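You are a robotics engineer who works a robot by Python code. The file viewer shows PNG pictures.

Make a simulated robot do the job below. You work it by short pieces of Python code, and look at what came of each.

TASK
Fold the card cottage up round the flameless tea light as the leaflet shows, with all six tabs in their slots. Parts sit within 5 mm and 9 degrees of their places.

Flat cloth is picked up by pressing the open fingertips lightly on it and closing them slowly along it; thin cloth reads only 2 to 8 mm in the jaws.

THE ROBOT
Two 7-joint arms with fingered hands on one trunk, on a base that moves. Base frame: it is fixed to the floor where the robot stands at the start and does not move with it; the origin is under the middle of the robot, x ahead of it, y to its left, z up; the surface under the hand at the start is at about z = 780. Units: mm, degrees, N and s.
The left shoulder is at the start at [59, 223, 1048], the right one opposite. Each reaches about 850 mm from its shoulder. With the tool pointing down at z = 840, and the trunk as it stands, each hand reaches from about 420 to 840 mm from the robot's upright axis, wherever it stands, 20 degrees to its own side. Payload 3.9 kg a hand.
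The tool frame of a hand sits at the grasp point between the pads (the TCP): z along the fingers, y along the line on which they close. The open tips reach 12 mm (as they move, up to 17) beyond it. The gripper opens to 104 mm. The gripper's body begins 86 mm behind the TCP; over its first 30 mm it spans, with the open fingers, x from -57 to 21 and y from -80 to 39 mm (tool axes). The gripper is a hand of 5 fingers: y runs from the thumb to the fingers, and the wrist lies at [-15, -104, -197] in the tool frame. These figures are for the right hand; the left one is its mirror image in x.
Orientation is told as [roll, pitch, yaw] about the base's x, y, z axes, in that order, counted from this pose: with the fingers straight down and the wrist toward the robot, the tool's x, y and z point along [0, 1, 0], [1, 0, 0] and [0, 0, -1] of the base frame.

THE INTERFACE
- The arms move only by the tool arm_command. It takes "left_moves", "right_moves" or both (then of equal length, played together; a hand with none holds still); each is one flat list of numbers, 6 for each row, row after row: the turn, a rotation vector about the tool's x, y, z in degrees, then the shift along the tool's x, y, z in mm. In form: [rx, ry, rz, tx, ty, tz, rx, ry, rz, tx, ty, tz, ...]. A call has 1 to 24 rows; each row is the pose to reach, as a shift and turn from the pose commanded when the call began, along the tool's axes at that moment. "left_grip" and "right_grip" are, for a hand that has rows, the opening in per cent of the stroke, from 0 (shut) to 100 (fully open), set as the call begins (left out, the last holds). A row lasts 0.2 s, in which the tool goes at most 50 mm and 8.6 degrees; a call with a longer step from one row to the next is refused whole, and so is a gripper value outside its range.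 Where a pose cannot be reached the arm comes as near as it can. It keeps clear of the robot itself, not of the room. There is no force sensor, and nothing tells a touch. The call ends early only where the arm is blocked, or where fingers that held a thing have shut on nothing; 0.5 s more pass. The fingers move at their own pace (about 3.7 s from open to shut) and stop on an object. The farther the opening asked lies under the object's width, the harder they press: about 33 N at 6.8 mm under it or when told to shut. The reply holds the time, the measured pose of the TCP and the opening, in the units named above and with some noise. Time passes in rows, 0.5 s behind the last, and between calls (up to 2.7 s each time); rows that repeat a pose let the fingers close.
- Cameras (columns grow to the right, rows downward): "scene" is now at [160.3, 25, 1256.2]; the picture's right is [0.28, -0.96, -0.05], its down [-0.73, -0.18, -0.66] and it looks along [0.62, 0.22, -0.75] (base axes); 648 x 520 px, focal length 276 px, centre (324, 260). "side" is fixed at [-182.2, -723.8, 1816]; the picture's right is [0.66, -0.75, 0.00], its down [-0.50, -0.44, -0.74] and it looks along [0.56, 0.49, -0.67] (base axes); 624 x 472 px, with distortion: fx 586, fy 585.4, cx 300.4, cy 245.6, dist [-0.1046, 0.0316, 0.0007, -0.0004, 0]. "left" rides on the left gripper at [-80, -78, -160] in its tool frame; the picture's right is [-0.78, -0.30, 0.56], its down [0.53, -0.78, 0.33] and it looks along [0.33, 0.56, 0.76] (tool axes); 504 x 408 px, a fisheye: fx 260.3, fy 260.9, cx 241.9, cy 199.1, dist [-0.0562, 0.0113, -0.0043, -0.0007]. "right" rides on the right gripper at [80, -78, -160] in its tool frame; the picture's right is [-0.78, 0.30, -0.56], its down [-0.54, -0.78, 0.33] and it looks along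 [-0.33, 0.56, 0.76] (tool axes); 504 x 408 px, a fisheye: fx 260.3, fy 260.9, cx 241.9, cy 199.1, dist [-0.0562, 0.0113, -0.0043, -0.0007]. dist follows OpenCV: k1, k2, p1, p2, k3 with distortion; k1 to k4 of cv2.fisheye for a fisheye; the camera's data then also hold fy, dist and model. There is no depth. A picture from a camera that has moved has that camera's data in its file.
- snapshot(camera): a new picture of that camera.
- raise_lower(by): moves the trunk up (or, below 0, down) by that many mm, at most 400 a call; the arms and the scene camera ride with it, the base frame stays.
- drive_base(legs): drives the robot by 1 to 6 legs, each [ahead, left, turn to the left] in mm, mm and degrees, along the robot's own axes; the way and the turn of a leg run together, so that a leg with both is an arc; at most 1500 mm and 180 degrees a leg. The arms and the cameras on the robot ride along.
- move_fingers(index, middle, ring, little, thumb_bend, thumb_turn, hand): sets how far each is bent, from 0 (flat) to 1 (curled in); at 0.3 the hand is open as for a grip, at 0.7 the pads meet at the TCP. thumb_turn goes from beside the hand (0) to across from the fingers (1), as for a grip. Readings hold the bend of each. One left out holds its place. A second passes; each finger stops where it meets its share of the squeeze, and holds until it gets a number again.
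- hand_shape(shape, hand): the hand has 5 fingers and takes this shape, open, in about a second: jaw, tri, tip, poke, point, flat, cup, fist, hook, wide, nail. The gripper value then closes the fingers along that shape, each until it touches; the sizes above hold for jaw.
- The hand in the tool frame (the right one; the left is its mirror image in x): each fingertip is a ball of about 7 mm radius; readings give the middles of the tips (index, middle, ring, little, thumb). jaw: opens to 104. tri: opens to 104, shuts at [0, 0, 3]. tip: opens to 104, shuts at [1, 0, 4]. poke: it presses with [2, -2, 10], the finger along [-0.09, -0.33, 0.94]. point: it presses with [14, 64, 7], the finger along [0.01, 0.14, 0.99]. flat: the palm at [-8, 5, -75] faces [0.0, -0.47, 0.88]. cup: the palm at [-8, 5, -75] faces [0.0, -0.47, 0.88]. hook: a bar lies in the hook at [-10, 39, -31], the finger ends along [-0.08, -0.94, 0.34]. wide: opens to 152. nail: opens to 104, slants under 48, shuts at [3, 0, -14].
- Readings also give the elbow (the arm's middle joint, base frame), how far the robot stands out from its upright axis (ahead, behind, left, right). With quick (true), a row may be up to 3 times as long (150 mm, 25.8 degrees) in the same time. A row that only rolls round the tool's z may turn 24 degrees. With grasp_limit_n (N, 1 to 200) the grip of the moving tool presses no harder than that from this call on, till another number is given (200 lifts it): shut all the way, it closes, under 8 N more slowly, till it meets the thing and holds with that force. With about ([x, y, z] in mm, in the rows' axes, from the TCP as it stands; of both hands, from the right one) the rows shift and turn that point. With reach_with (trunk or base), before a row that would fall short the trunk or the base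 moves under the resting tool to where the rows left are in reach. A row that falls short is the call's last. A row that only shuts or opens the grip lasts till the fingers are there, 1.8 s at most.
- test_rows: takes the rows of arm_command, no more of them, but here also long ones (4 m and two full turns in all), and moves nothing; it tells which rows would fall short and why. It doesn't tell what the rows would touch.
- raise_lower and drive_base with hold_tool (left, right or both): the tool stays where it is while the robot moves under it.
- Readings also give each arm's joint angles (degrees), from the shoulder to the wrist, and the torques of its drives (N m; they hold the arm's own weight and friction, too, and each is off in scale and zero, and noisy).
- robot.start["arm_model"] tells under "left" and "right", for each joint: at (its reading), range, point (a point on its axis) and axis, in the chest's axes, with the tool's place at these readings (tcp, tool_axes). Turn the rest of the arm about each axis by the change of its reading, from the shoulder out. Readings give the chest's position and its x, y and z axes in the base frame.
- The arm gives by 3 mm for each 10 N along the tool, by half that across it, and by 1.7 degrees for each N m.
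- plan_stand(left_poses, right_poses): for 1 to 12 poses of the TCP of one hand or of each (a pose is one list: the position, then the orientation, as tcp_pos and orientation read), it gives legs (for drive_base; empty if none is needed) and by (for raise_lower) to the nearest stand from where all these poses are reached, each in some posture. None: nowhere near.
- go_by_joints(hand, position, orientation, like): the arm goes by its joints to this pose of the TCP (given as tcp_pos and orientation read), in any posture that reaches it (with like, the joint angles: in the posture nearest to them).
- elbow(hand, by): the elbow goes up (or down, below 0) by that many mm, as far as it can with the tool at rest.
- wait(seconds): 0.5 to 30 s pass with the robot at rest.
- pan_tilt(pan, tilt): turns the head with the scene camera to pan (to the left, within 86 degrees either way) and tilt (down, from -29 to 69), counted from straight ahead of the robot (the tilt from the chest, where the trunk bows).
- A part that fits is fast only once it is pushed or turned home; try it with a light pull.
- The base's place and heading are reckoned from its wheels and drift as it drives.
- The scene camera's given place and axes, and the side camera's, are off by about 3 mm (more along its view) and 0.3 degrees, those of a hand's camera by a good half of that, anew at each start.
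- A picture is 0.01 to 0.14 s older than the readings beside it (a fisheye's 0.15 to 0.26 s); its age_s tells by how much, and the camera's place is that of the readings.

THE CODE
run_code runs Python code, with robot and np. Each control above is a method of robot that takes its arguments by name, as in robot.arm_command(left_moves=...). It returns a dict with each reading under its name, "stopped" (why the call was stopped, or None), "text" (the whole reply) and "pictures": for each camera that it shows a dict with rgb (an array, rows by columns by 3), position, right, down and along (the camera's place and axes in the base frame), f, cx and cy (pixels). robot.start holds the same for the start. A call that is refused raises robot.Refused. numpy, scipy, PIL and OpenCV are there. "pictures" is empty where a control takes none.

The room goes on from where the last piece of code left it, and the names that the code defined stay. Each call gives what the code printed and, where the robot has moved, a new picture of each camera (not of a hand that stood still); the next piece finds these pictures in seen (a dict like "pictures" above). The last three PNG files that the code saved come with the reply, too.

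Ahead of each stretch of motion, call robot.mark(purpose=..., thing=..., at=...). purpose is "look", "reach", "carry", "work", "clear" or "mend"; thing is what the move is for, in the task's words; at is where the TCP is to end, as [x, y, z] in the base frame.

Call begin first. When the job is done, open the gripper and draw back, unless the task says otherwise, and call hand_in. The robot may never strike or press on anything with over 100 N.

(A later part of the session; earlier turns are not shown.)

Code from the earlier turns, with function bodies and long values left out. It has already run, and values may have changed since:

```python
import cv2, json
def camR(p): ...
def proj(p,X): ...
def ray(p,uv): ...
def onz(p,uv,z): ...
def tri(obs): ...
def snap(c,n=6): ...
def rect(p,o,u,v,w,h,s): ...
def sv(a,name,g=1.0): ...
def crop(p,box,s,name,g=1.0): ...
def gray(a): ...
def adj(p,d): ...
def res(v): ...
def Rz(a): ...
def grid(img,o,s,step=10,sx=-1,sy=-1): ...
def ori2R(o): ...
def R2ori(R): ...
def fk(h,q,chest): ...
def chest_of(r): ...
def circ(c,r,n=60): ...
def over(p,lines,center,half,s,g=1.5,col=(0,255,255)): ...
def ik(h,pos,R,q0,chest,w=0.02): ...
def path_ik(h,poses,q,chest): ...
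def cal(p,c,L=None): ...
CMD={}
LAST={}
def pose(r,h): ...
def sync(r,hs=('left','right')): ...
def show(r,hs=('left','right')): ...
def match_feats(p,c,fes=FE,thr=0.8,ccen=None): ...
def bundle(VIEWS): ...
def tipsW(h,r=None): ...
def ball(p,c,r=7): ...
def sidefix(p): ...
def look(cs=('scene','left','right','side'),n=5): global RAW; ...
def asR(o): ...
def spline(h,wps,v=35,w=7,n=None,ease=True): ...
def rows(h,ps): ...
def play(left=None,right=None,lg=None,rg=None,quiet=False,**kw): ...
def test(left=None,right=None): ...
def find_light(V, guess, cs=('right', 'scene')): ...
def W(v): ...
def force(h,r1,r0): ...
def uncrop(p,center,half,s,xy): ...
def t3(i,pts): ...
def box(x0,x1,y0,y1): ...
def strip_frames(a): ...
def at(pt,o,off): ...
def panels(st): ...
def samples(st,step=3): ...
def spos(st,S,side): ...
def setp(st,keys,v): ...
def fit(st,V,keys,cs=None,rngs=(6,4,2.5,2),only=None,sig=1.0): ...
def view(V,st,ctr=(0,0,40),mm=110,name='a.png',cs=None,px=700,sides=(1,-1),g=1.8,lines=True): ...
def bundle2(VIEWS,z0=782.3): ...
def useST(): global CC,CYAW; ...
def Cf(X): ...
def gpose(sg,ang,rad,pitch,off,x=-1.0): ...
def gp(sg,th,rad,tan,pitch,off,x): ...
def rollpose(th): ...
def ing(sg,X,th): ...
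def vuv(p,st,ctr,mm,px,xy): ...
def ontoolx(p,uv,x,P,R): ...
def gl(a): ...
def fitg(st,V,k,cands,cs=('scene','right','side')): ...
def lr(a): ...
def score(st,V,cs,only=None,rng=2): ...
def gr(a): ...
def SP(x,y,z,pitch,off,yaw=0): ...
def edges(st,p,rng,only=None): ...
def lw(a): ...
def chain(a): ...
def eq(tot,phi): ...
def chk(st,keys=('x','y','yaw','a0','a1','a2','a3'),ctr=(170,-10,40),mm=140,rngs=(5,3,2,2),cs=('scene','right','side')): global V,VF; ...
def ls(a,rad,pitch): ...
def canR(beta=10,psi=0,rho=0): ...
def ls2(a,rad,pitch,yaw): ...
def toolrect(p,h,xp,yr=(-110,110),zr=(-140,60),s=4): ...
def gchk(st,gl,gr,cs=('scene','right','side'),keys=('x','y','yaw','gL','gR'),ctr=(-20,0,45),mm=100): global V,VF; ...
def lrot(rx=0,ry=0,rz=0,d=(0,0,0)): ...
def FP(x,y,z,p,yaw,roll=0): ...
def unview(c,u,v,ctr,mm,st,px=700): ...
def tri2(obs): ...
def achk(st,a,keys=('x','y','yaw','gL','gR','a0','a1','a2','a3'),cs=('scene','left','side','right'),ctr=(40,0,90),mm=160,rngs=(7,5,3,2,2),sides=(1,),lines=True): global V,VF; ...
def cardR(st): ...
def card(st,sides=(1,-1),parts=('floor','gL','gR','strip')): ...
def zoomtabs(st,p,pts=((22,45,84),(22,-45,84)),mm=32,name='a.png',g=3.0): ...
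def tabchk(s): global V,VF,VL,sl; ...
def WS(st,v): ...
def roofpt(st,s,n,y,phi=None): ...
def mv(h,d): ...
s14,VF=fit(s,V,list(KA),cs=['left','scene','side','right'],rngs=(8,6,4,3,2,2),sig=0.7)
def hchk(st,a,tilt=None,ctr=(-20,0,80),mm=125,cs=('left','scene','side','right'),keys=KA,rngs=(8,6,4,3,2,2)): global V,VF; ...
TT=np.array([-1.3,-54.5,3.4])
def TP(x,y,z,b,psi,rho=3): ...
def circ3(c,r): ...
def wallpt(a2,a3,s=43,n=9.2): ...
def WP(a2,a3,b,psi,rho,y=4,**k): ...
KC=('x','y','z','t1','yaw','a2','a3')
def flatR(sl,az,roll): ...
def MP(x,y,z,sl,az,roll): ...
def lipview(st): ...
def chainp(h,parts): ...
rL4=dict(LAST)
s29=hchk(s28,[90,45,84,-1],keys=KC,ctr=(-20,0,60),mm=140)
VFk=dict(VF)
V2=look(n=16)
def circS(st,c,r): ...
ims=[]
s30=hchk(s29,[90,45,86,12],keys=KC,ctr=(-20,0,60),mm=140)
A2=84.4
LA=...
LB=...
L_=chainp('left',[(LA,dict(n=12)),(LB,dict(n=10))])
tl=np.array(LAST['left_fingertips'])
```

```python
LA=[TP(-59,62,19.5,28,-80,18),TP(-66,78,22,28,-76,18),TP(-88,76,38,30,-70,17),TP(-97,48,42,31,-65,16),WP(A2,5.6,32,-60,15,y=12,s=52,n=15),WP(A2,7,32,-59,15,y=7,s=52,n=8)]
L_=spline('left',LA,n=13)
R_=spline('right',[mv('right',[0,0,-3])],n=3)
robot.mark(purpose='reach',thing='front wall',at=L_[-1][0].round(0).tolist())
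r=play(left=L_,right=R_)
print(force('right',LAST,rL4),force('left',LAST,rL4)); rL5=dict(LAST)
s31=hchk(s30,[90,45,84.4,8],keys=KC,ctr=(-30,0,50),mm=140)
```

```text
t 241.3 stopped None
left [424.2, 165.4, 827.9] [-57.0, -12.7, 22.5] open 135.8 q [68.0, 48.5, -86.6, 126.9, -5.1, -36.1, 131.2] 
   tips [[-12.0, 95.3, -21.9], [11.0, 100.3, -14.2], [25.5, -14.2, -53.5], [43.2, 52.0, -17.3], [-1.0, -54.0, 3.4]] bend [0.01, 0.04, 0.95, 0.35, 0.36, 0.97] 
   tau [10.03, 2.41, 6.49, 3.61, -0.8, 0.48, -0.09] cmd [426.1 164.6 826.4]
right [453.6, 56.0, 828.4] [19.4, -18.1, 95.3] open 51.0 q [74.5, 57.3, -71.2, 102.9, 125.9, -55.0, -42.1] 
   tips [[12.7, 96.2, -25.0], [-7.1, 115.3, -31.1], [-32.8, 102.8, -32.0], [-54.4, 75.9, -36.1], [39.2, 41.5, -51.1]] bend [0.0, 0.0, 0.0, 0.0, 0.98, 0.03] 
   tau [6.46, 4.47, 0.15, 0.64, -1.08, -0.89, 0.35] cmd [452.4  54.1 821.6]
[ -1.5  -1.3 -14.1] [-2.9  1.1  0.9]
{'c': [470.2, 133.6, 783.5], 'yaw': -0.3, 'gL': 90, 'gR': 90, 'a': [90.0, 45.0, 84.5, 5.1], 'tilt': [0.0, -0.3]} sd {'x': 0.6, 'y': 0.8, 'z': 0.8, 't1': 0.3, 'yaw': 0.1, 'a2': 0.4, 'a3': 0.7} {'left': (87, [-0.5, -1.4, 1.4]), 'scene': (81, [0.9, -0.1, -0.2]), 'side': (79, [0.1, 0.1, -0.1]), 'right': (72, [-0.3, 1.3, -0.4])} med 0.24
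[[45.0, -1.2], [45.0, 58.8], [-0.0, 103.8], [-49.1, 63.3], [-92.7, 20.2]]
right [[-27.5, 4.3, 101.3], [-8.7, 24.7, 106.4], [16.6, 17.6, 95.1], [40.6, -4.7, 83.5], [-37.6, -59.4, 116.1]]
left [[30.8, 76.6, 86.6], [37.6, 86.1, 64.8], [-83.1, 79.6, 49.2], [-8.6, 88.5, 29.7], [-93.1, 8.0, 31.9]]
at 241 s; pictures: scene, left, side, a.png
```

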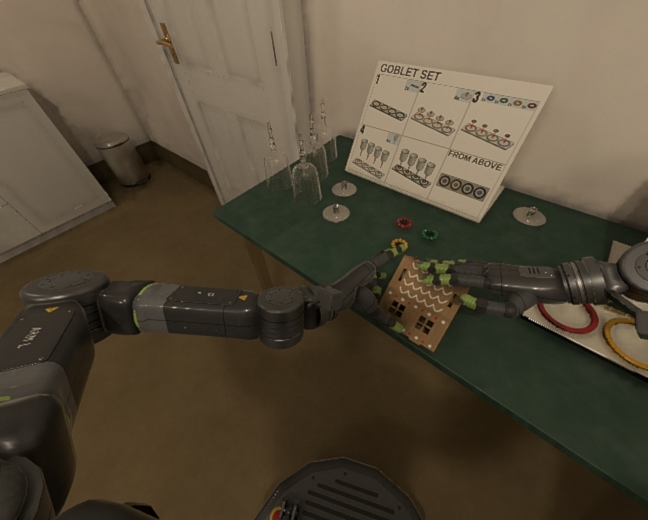

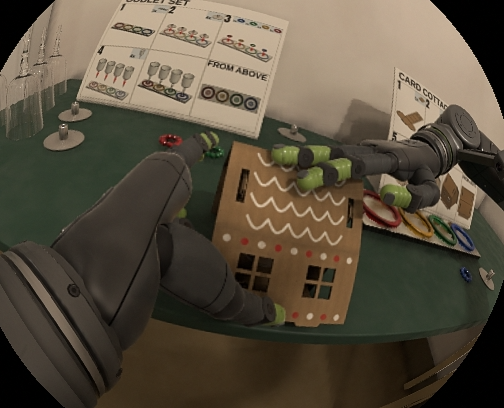

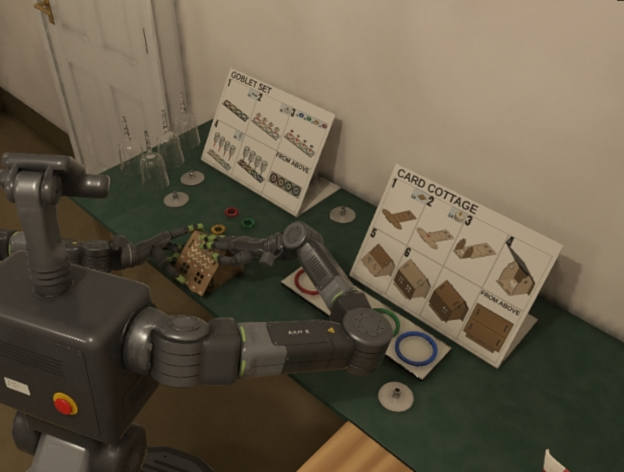

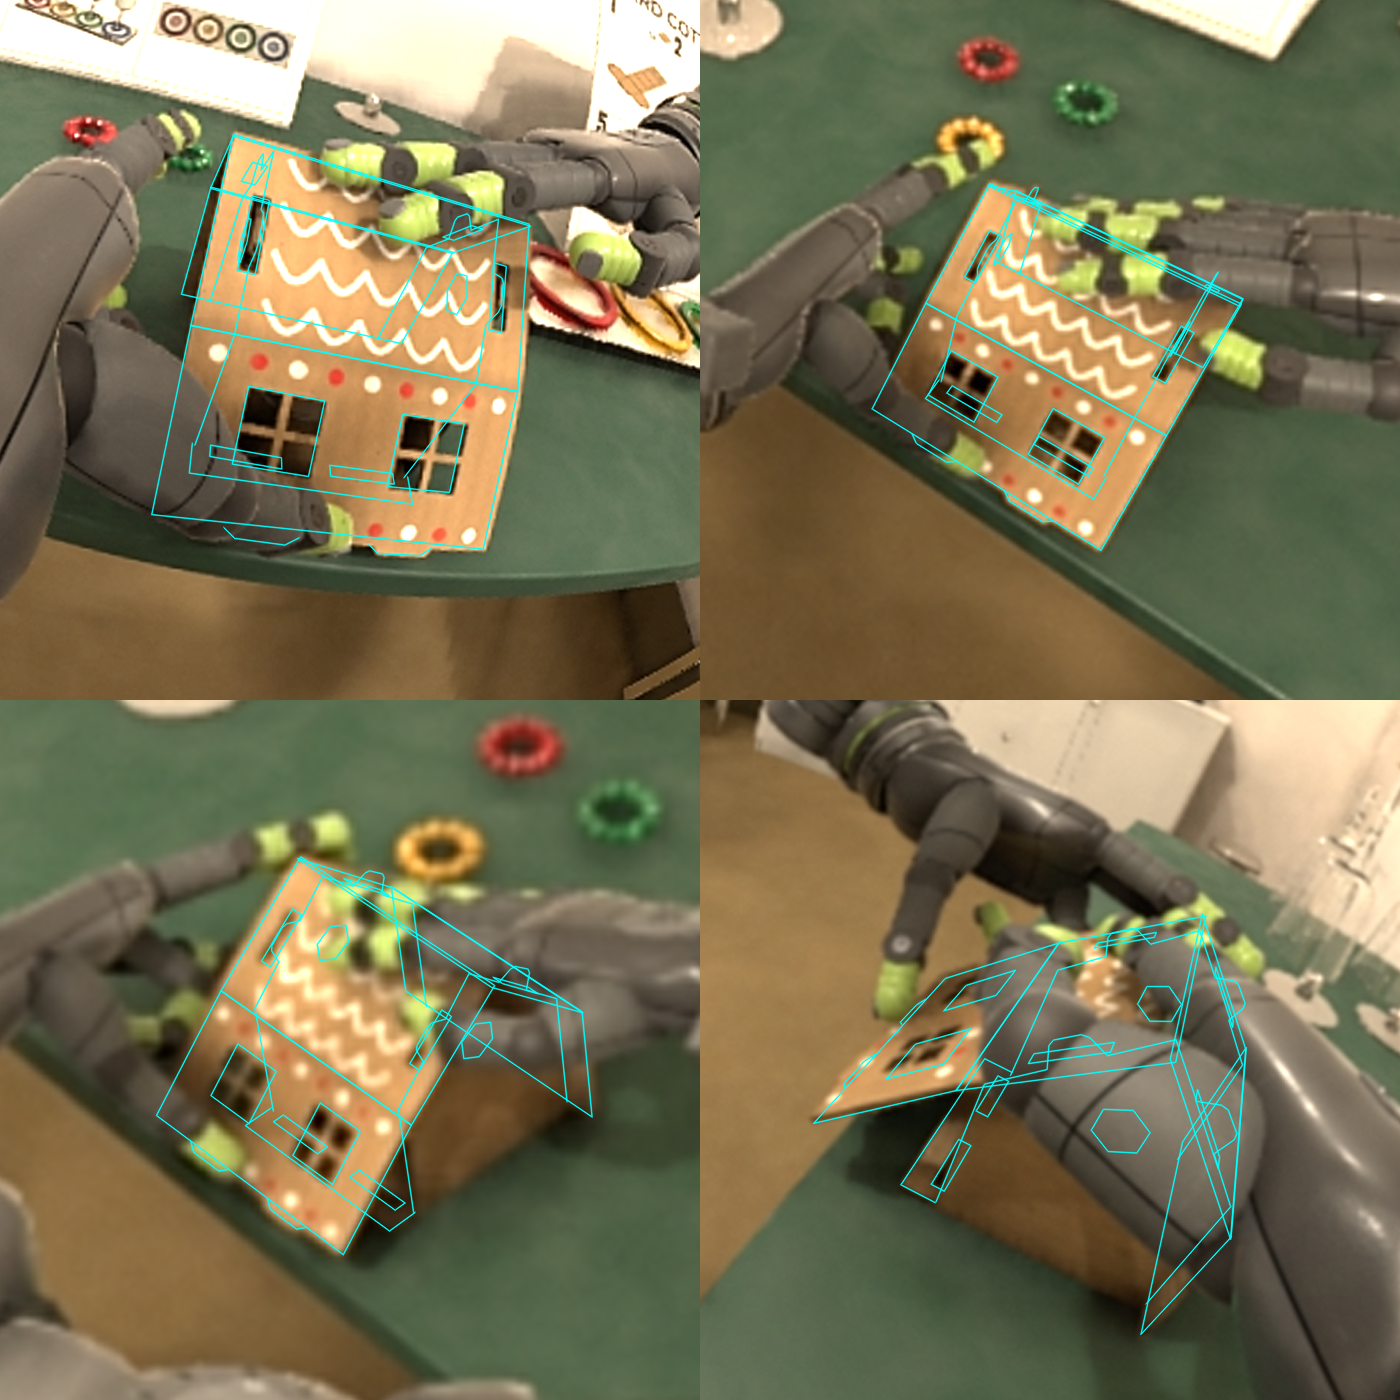

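```python
LB=[WP(A2,20,32,-57,17,y=7,s=47,n=6.5),WP(A2,32,32,-54,18,y=7,s=42,n=5),WP(A2,44,32,-51,19,y=7,s=37.5,n=3.5),WP(A2,55.5,32,-48,20,y=7,s=34,n=1.5)]
L_=spline('left',LB,n=10)
robot.mark(purpose='work',thing='front wall',at=L_[-1][0].round(0).tolist())
r=play(left=L_)
print(force('right',LAST,rL4),force('left',LAST,rL5))
s32=hchk(s31,[90,45,85,50],keys=KC,ctr=(-30,0,50),mm=140)
lipview(s32)
```

```text
t 243.8 stopped None
left [462.1, 170.0, 828.4] [-56.2, -16.6, 30.4] open 142.0 q [65.8, 42.0, -84.3, 123.2, -10.8, -46.2, 132.1] 
   tips [[-12.0, 95.3, -21.9], [11.0, 100.3, -14.2], [25.5, -14.2, -53.5], [43.2, 52.0, -17.3], [1.6, -60.4, 0.6]] bend [0.01, 0.04, 0.95, 0.35, 0.35, 0.98] 
   tau [13.29, 1.24, 8.35, 3.22, -1.18, -0.02, 0.03] cmd [464.4 170.3 828.4]
[ -1.8  -2.5 -13.3] [ 5.7 -0.   2.4]
{'c': [471.1, 133.0, 783.3], 'yaw': -0.1, 'gL': 90, 'gR': 90, 'a': [90.0, 45.0, 83.9, 48.5], 'tilt': [0.0, 0.1]} sd {'x': 0.6, 'y': 0.7, 'z': 0.7, 't1': 0.3, 'yaw': 0.2, 'a2': 0.4, 'a3': 0.6} {'left': (86, [-0.8, -0.2, 0.4]), 'scene': (93, [0.3, -0.6, 0.0]), 'side': (83, [0.2, 0.0, -0.0]), 'right': (38, [0.1, 2.2, -0.4])} med 0.27
[[45.0, -1.2], [45.0, 58.8], [-0.0, 103.8], [-49.6, 63.9], [-52.4, 2.6]]
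right [[-28.4, 5.1, 101.4], [-9.4, 25.2, 106.6], [15.7, 19.0, 95.3], [39.8, -4.6, 84.1], [-46.7, -57.3, 116.0]]
left [[58.2, 90.1, 93.7], [64.9, 101.4, 72.7], [-52.7, 79.4, 49.2], [20.8, 99.2, 34.9], [-58.8, 8.3, 26.2]]
at 244 s; pictures: scene, left, side, a.png, b.png
```

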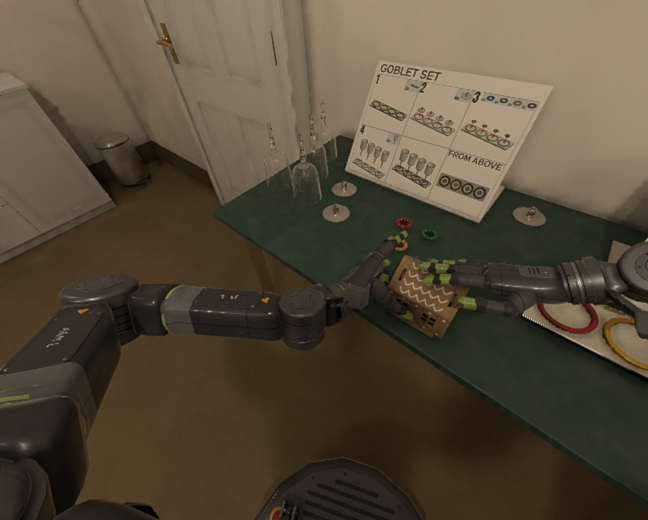

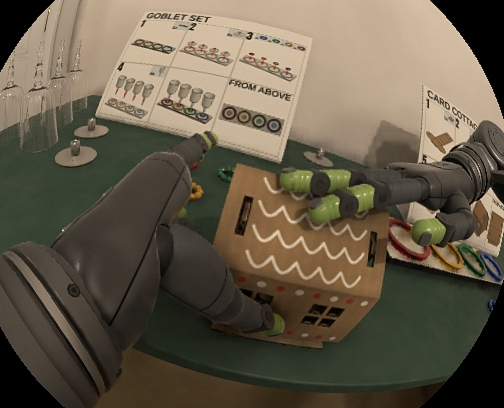

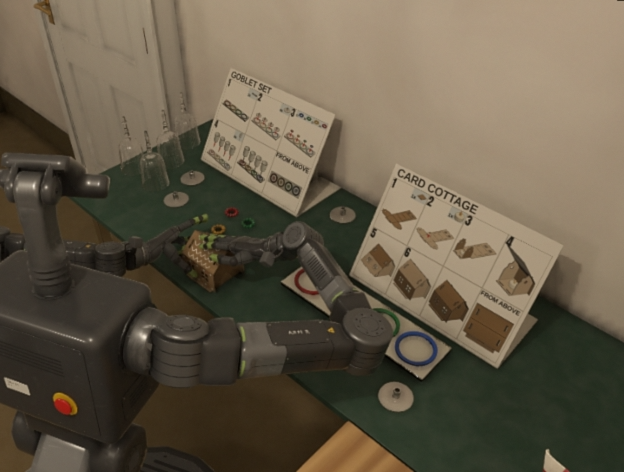

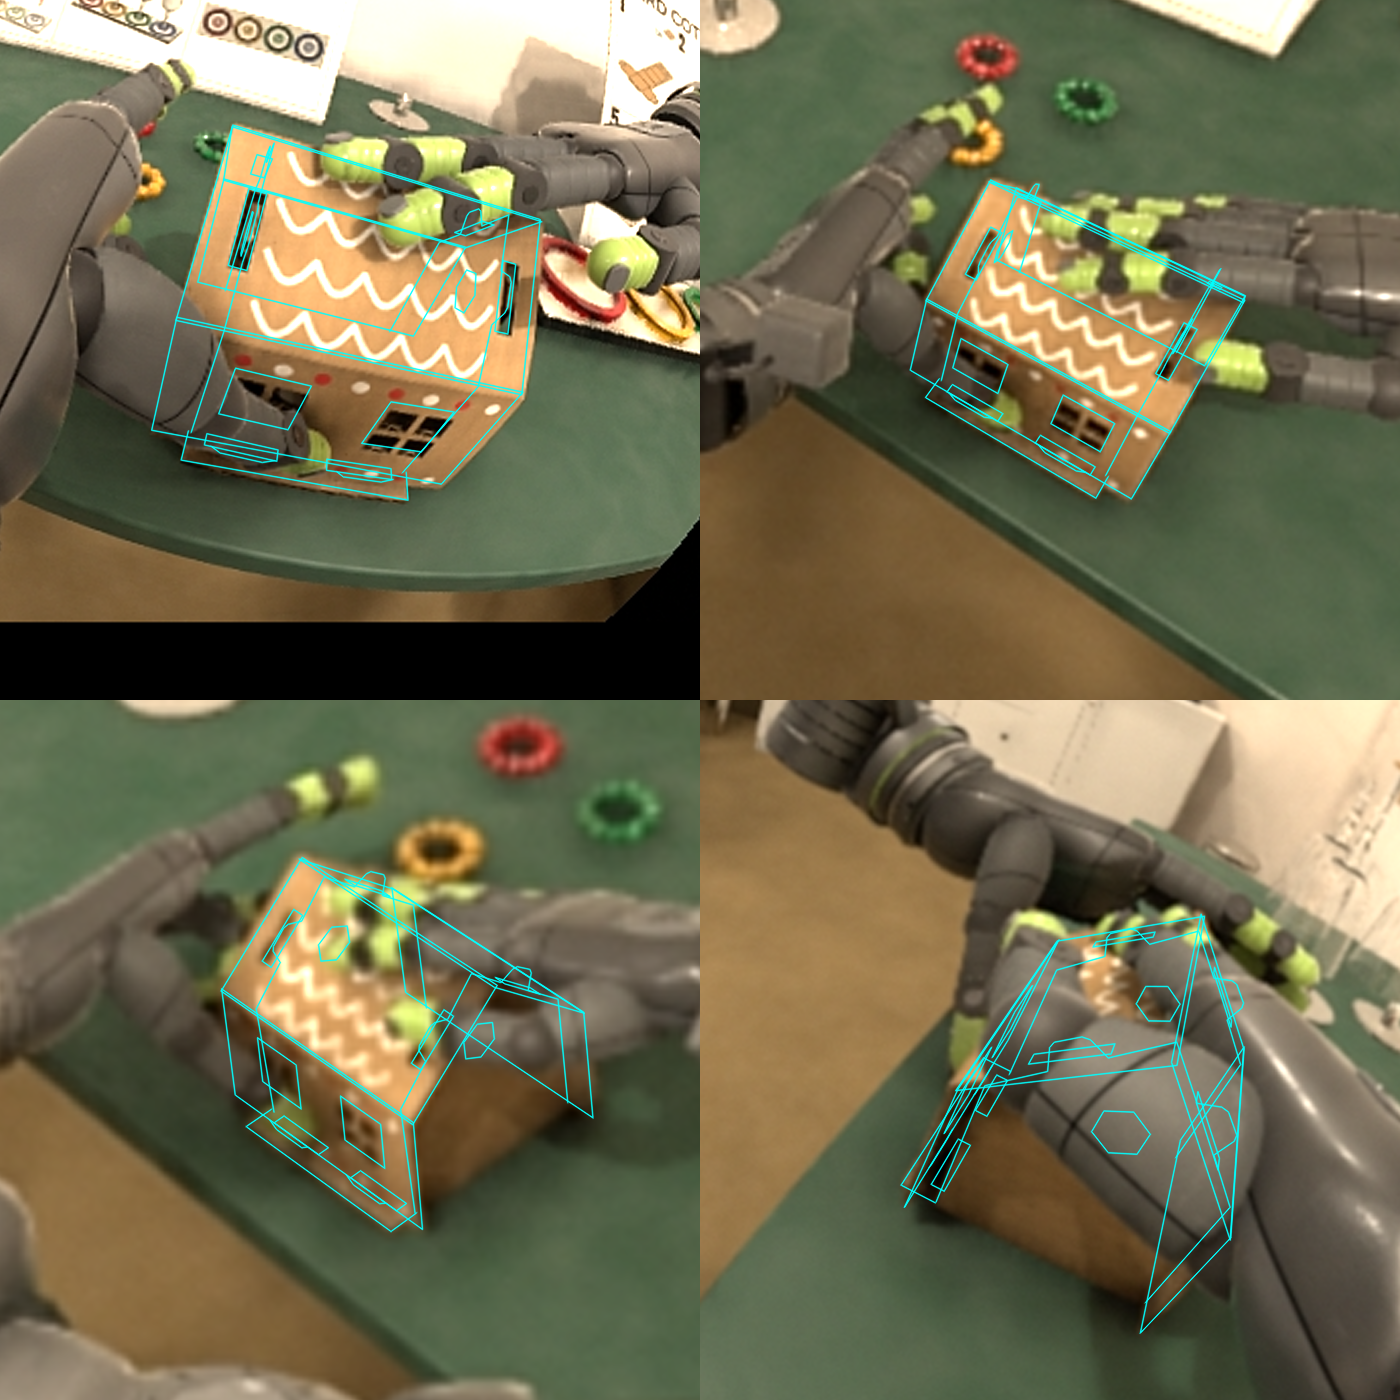

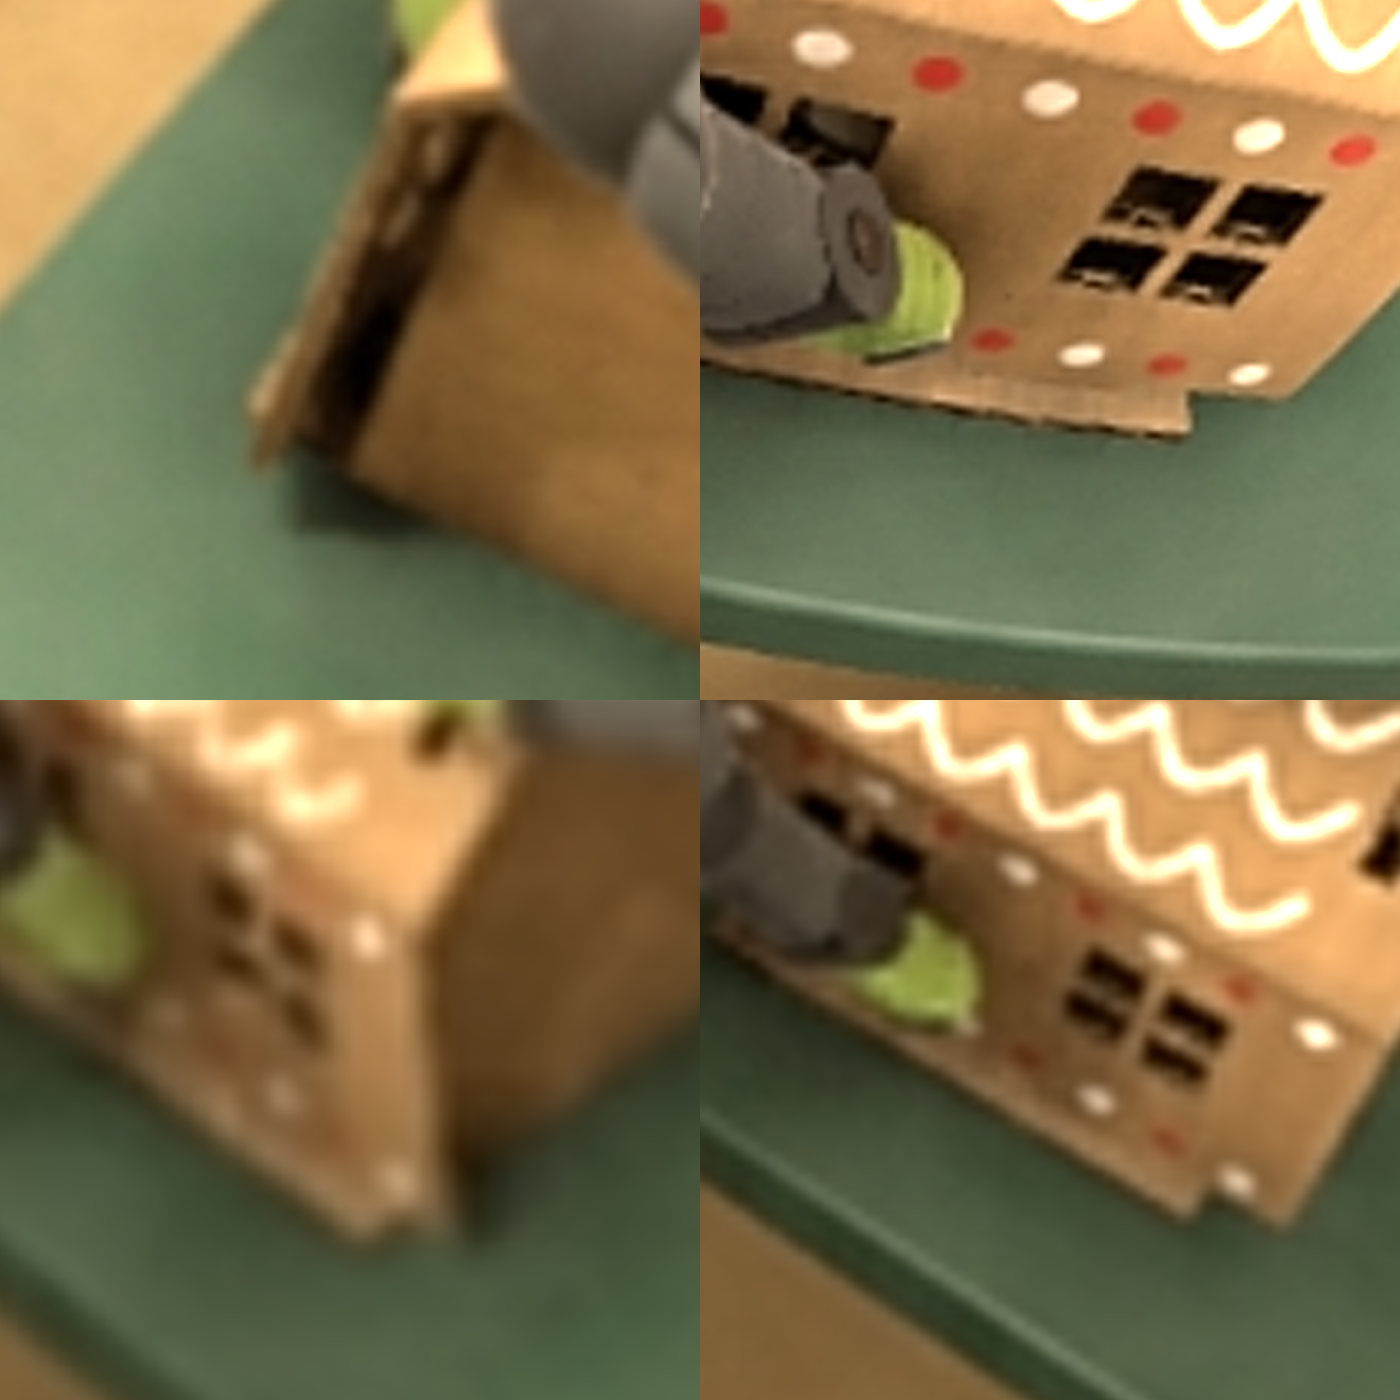

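```python
VFk=dict(VF)
V2=look(cs=('left','scene','side'),n=24)
def lightview(st,VFk,V2,cs=('left','scene'),off=(2.3,1.7),g=6,ctr=(-12,8,8),mm=38):
    rowsI=[]
    for c in cs:
        ims=[]
        p=dict(VFk[c]); p['rgb']=V2[c]['rgb']; print(c,((p['position']-st['c'])@cardR(st)).round(0))
        X=WS(st,ctr); hh=int(np.abs(proj(p,ball(p,X,mm))-proj(p,X)).max())
        for ln in ([],[circS(st,(*off,0),19),circS(st,(*off,18),19),circS(st,(*off,36),2)]+card(st,(1,),('strip',))):
            ims.append(cv2.resize(over(p,ln,X,hh,350/hh,g),(700,700)))
        rowsI.append(np.hstack(ims))
    sv(np.vstack(rowsI),'b.png')
lightview(s32,VFk,V2)
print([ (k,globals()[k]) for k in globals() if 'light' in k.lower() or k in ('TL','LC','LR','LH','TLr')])
```

```text
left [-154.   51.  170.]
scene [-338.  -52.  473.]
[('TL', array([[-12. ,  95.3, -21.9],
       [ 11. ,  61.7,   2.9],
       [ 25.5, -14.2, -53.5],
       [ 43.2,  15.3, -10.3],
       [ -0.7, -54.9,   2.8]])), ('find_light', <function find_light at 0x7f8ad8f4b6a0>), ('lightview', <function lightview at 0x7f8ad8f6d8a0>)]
at 244 s; pictures: b.png
```

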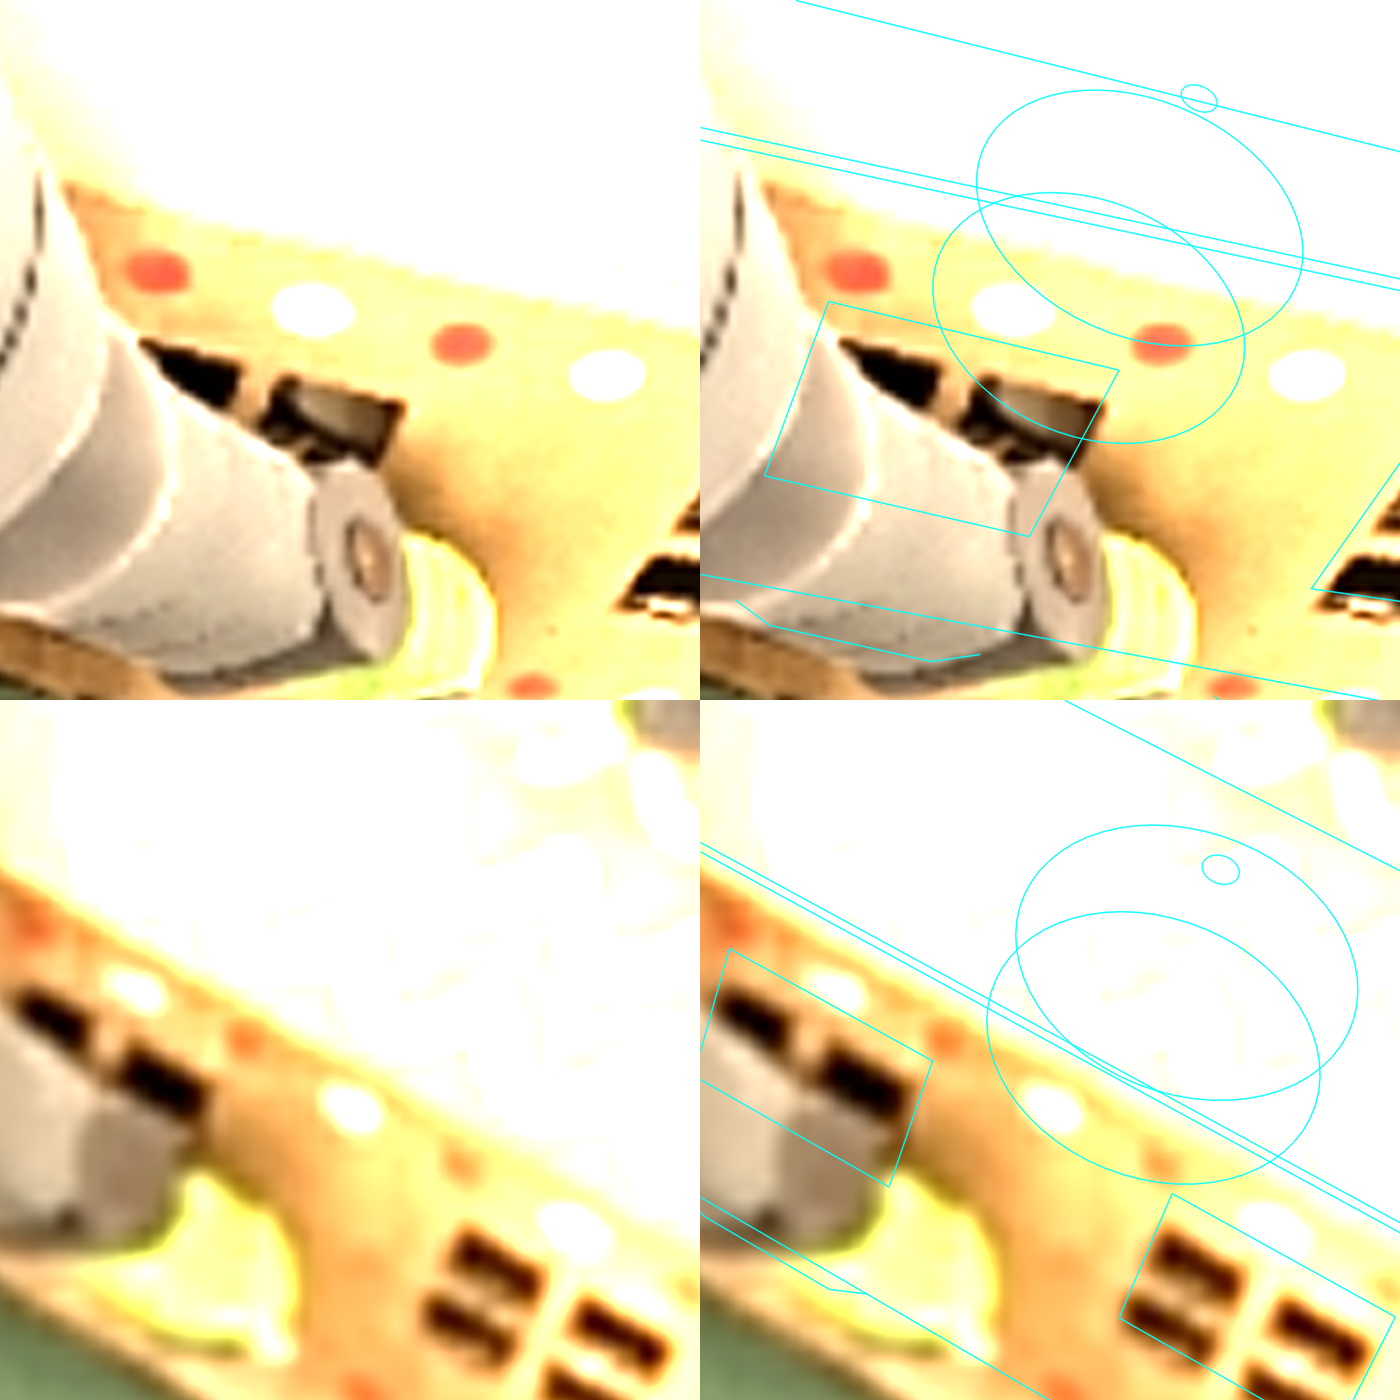

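```python
def floorrect(p,st,z=0,x0=-70,x1=30,y0=-60,y1=60,k=10,g=3,gam=1):
    xs=np.arange(x1,x0,-1/k); ys=np.arange(y1,y0,-1/k); X,Y=np.meshgrid(xs,ys,indexing='ij')
    P=st['c']+np.c_[X.ravel(),Y.ravel(),np.full(X.size,z)]@cardR(st).T
    uv=proj(p,P).astype(np.float32).reshape(*X.shape,2)
    im=cv2.remap(p['rgb'].astype(np.float32),uv[...,0],uv[...,1],cv2.INTER_CUBIC)
    im=(255*np.clip(im*g/255,0,1)**gam).astype(np.uint8).copy()
    return im,(lambda x,y:(int(round((y1-y)*k)),int(round((x1-x)*k))))
p=dict(VFk['left']); p['rgb']=V2['left']['rgb']
im,f=floorrect(p,s32,g=2.5,gam=0.6)
cv2.circle(im,f(0,0),190,(0,255,255),1); cv2.circle(im,f(2.3,1.7),190,(255,0,255),1); cv2.rectangle(im,f(-57,45),f(45,-45),(0,255,255),1)
sv(im,'b.png')
```

```text
at 244 s; pictures: b.png
```

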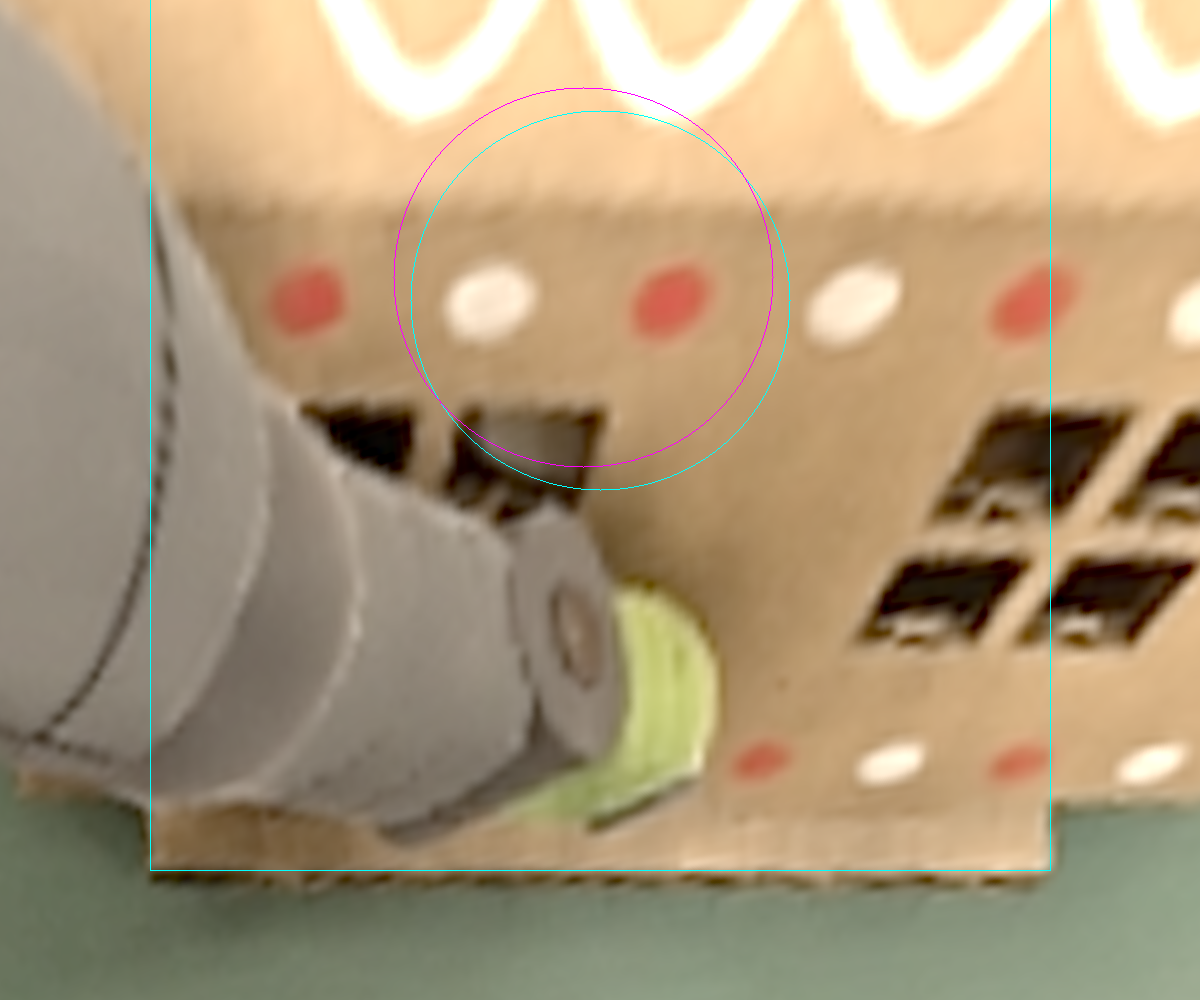

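```python
p['rgb']=snap('left',40)['rgb']
im,f=floorrect(p,s32,x0=-26,x1=-6,y0=-5,y1=22,k=40,g=7,gam=0.7)
im2=im.copy()
for o,cl in (((0,0),(0,255,255)),((2.3,1.7),(255,0,255)),((5,0),(255,0,0))): cv2.circle(im2,f(*o),19*40,cl,1)
sv(np.vstack([im,im2]),'b.png')
g=p['rgb'].astype(np.float32)
for y in (3,5,7,9,11):
    xs=np.arange(-19,-11,0.5); uv=proj(p,[WS(s32,(x,y,0)) for x in xs]).astype(np.float32)
    print(y,cv2.remap(g[...,2],uv[:,:1],uv[:,1:],1).ravel().round(0))
```

```text
3 [0. 1. 3. 4. 6. 7. 7. 7. 7. 7. 6. 6. 5. 4. 4. 8.]
5 [2. 1. 2. 5. 7. 8. 9. 9. 9. 9. 8. 8. 7. 7. 6. 5.]
7 [ 1.  1.  3.  6.  9. 13. 14. 15. 15. 14. 13. 13. 13. 12. 11. 12.]
9 [ 3.  1.  1.  2.  4.  9. 13. 15. 17. 17. 16. 16. 15. 14. 13. 12.]
11 [ 4.  2.  1.  0.  0.  1.  5. 10. 14. 20. 20. 19. 17. 16. 14. 16.]
at 244 s; pictures: b.png
```

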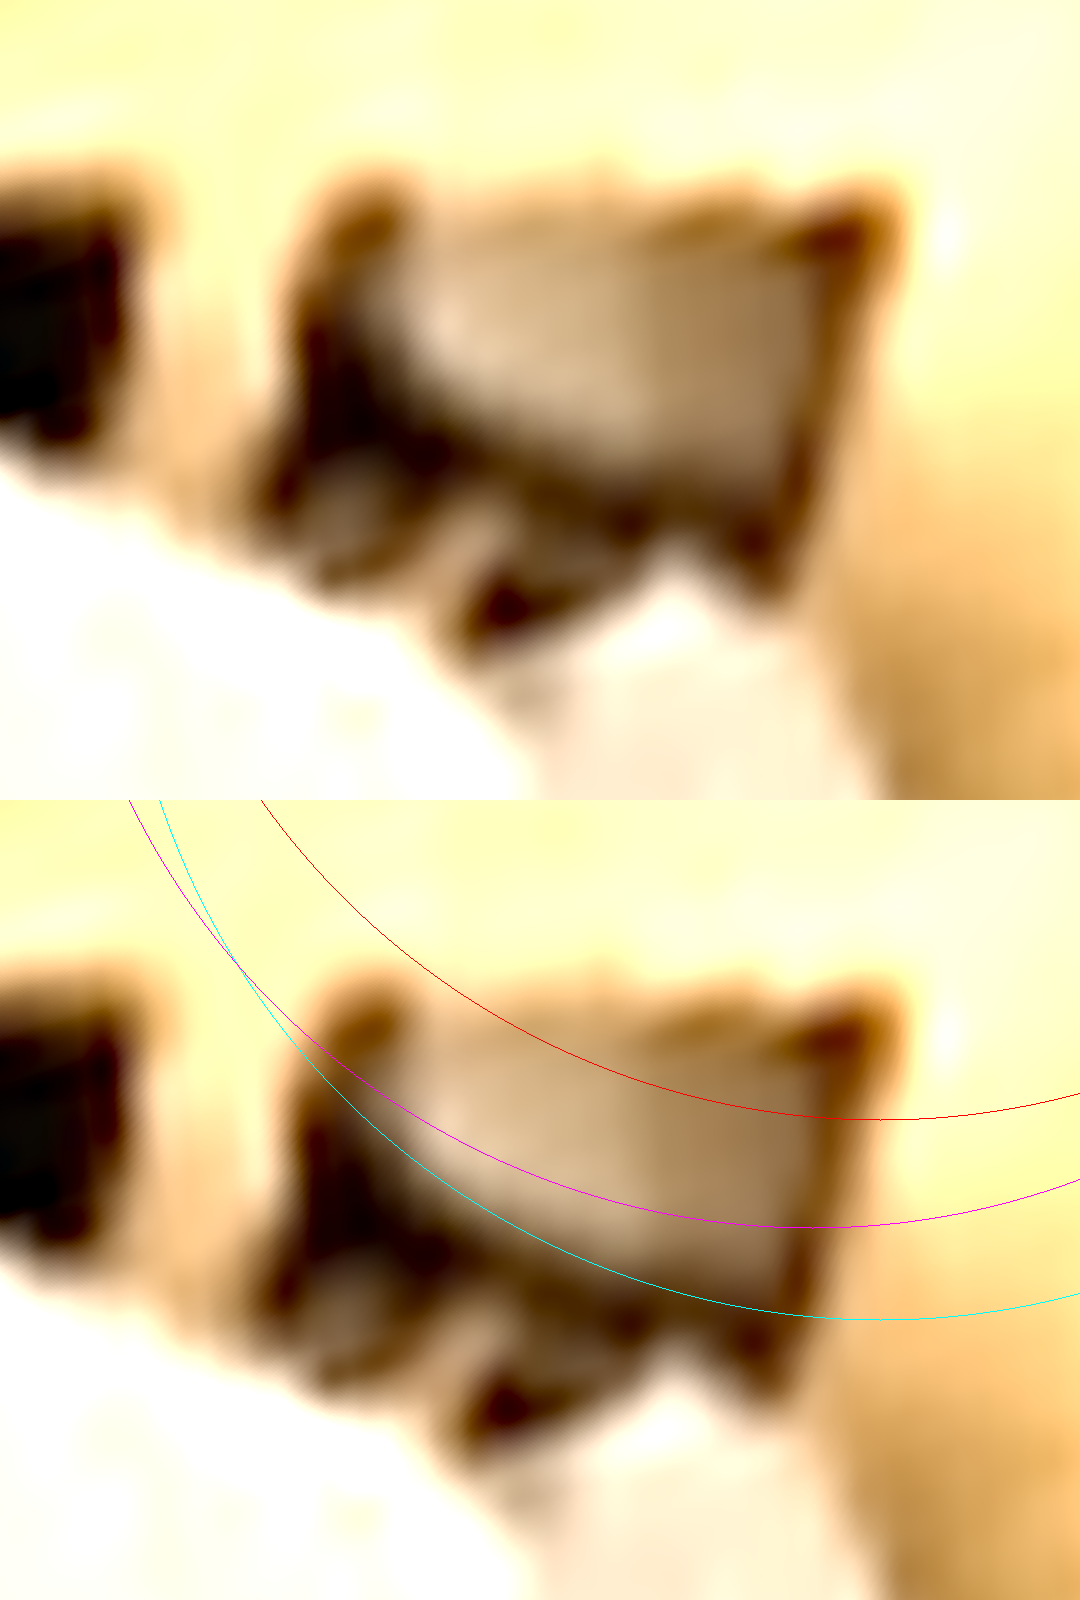

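```python
def prof(p,st,pts,ch=0):
    uv=proj(p,[WS(st,q) for q in pts]).astype(np.float32); return cv2.remap(p['rgb'].astype(np.float32)[...,ch],uv[:,:1],uv[:,1:],1).ravel().round(0)
for nm,rgb in (('V',VFk['left']['rgb']),('V2',V2['left']['rgb']),('new',p['rgb'])):
    pp=dict(p); pp['rgb']=rgb; print(nm)
    xs=np.arange(-61,-54,0.5)
    print('  lip x',xs[0],np.mean([prof(pp,s32,[(x,y,0) for x in xs]) for y in range(-20,20,2)],0).round())
    ys=np.arange(-48,-42,0.5)
    print('  lip y',ys[0],np.mean([prof(pp,s32,[(x,y,0) for y in ys]) for x in (-56,-55,-54)],0).round())
    for y in (3,7,11): print('  light',y,prof(pp,s32,[(x,y,0) for x in np.arange(-19,-11,0.5)],1))
```

```text
V
  lip x -61.0 [28. 28. 28. 28. 27. 25. 26. 34. 49. 60. 64. 63. 62. 62.]
  lip y -48.0 [33. 33. 33. 32. 32. 42. 57. 69. 79. 81. 82. 82.]
  light 3 [ 4.  5.  7.  8. 10. 12. 12. 13. 12. 12. 12. 12. 12. 11. 12. 17.]
  light 7 [ 3.  4.  7. 10. 15. 19. 20. 22. 22. 21. 21. 21. 20. 20. 20. 22.]
  light 11 [ 8.  5.  2.  1.  2.  4.  9. 14. 19. 24. 25. 24. 23. 22. 22. 24.]
V2
  lip x -61.0 [28. 28. 28. 28. 27. 25. 26. 34. 49. 59. 63. 63. 62. 61.]
  lip y -48.0 [32. 32. 32. 32. 32. 42. 57. 69. 79. 81. 82. 82.]
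  light 3 [ 3.  4.  6.  8. 10. 12. 12. 12. 12. 12. 12. 12. 12. 11. 12. 17.]
  light 7 [ 3.  4.  7. 10. 14. 18. 20. 21. 21. 21. 20. 20. 20. 19. 19. 22.]
  light 11 [ 8.  4.  2.  1.  2.  4.  9. 14. 19. 25. 25. 24. 23. 22. 22. 24.]
new
  lip x -61.0 [29. 28. 28. 29. 28. 25. 26. 35. 49. 60. 64. 64. 63. 62.]
  lip y -48.0 [33. 33. 32. 32. 32. 42. 58. 70. 80. 82. 83. 83.]
  light 3 [ 3.  4.  7.  9. 10. 12. 12. 13. 12. 12. 12. 12. 12. 11. 12. 17.]
  light 7 [ 3.  4.  7. 10. 14. 18. 20. 22. 21. 21. 21. 21. 20. 20. 19. 22.]
  light 11 [ 8.  5.  2.  1.  2.  4.  9. 14. 19. 25. 26. 25. 24. 23. 22. 25.]
at 244 s; pictures: none, as the robot has not moved
```

```python
L_=spline('left',[mv('left',[8,0,-1])],n=4)
robot.mark(purpose='work',thing='front wall',at=L_[-1][0].round(0).tolist())
r=play(left=L_)
print(force('right',LAST,rL4),force('left',LAST,rL5))
s33=hchk(s32,[90,45,85,54],keys=KC,ctr=(-30,0,50),mm=140)
lipview(s33)
```

```text
t 245.1 stopped None
left [469.2, 169.9, 827.7] [-56.3, -16.4, 30.2] open 143.7 q [66.2, 41.3, -84.1, 121.5, -9.9, -45.1, 131.8] 
   tips [[-12.0, 95.3, -21.9], [11.0, 100.3, -14.2], [25.5, -14.2, -53.5], [43.2, 52.0, -17.3], [0.6, -61.9, -0.3]] bend [0.01, 0.04, 0.95, 0.35, 0.34, 0.98] 
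   tau [13.24, 1.31, 8.09, 2.03, -1.2, -0.11, 0.0] cmd [472.4 170.2 827.4]
[ -3.8  -3.6 -15.2] [ 9.3 -0.9  0.7]
{'c': [472.3, 133.8, 782.4], 'yaw': -0.0, 'gL': 90, 'gR': 90, 'a': [90.0, 45.0, 83.5, 55.8], 'tilt': [0.0, -0.7]} sd {'x': 0.7, 'y': 0.7, 'z': 0.6, 't1': 0.3, 'yaw': 0.2, 'a2': 0.4, 'a3': 0.6} {'left': (92, [-1.2, -0.7, -0.0]), 'scene': (104, [0.2, -0.0, -0.1]), 'side': (98, [0.0, 0.0, -0.0]), 'right': (37, [0.4, 0.7, 0.2])} med 0.21
[[45.0, -1.2], [45.0, 58.8], [-0.0, 103.8], [-49.8, 64.2], [-45.2, 3.1]]
right [[-26.6, 4.8, 104.1], [-8.0, 23.6, 107.4], [17.9, 17.6, 96.0], [41.2, -5.2, 85.8], [-38.2, -58.1, 118.1]]
left [[65.9, 88.9, 92.6], [72.3, 100.1, 71.5], [-45.8, 78.7, 49.9], [27.6, 98.1, 34.3], [-54.3, 6.7, 28.1]]
at 245 s; pictures: scene, left, side, a.png, b.png
```

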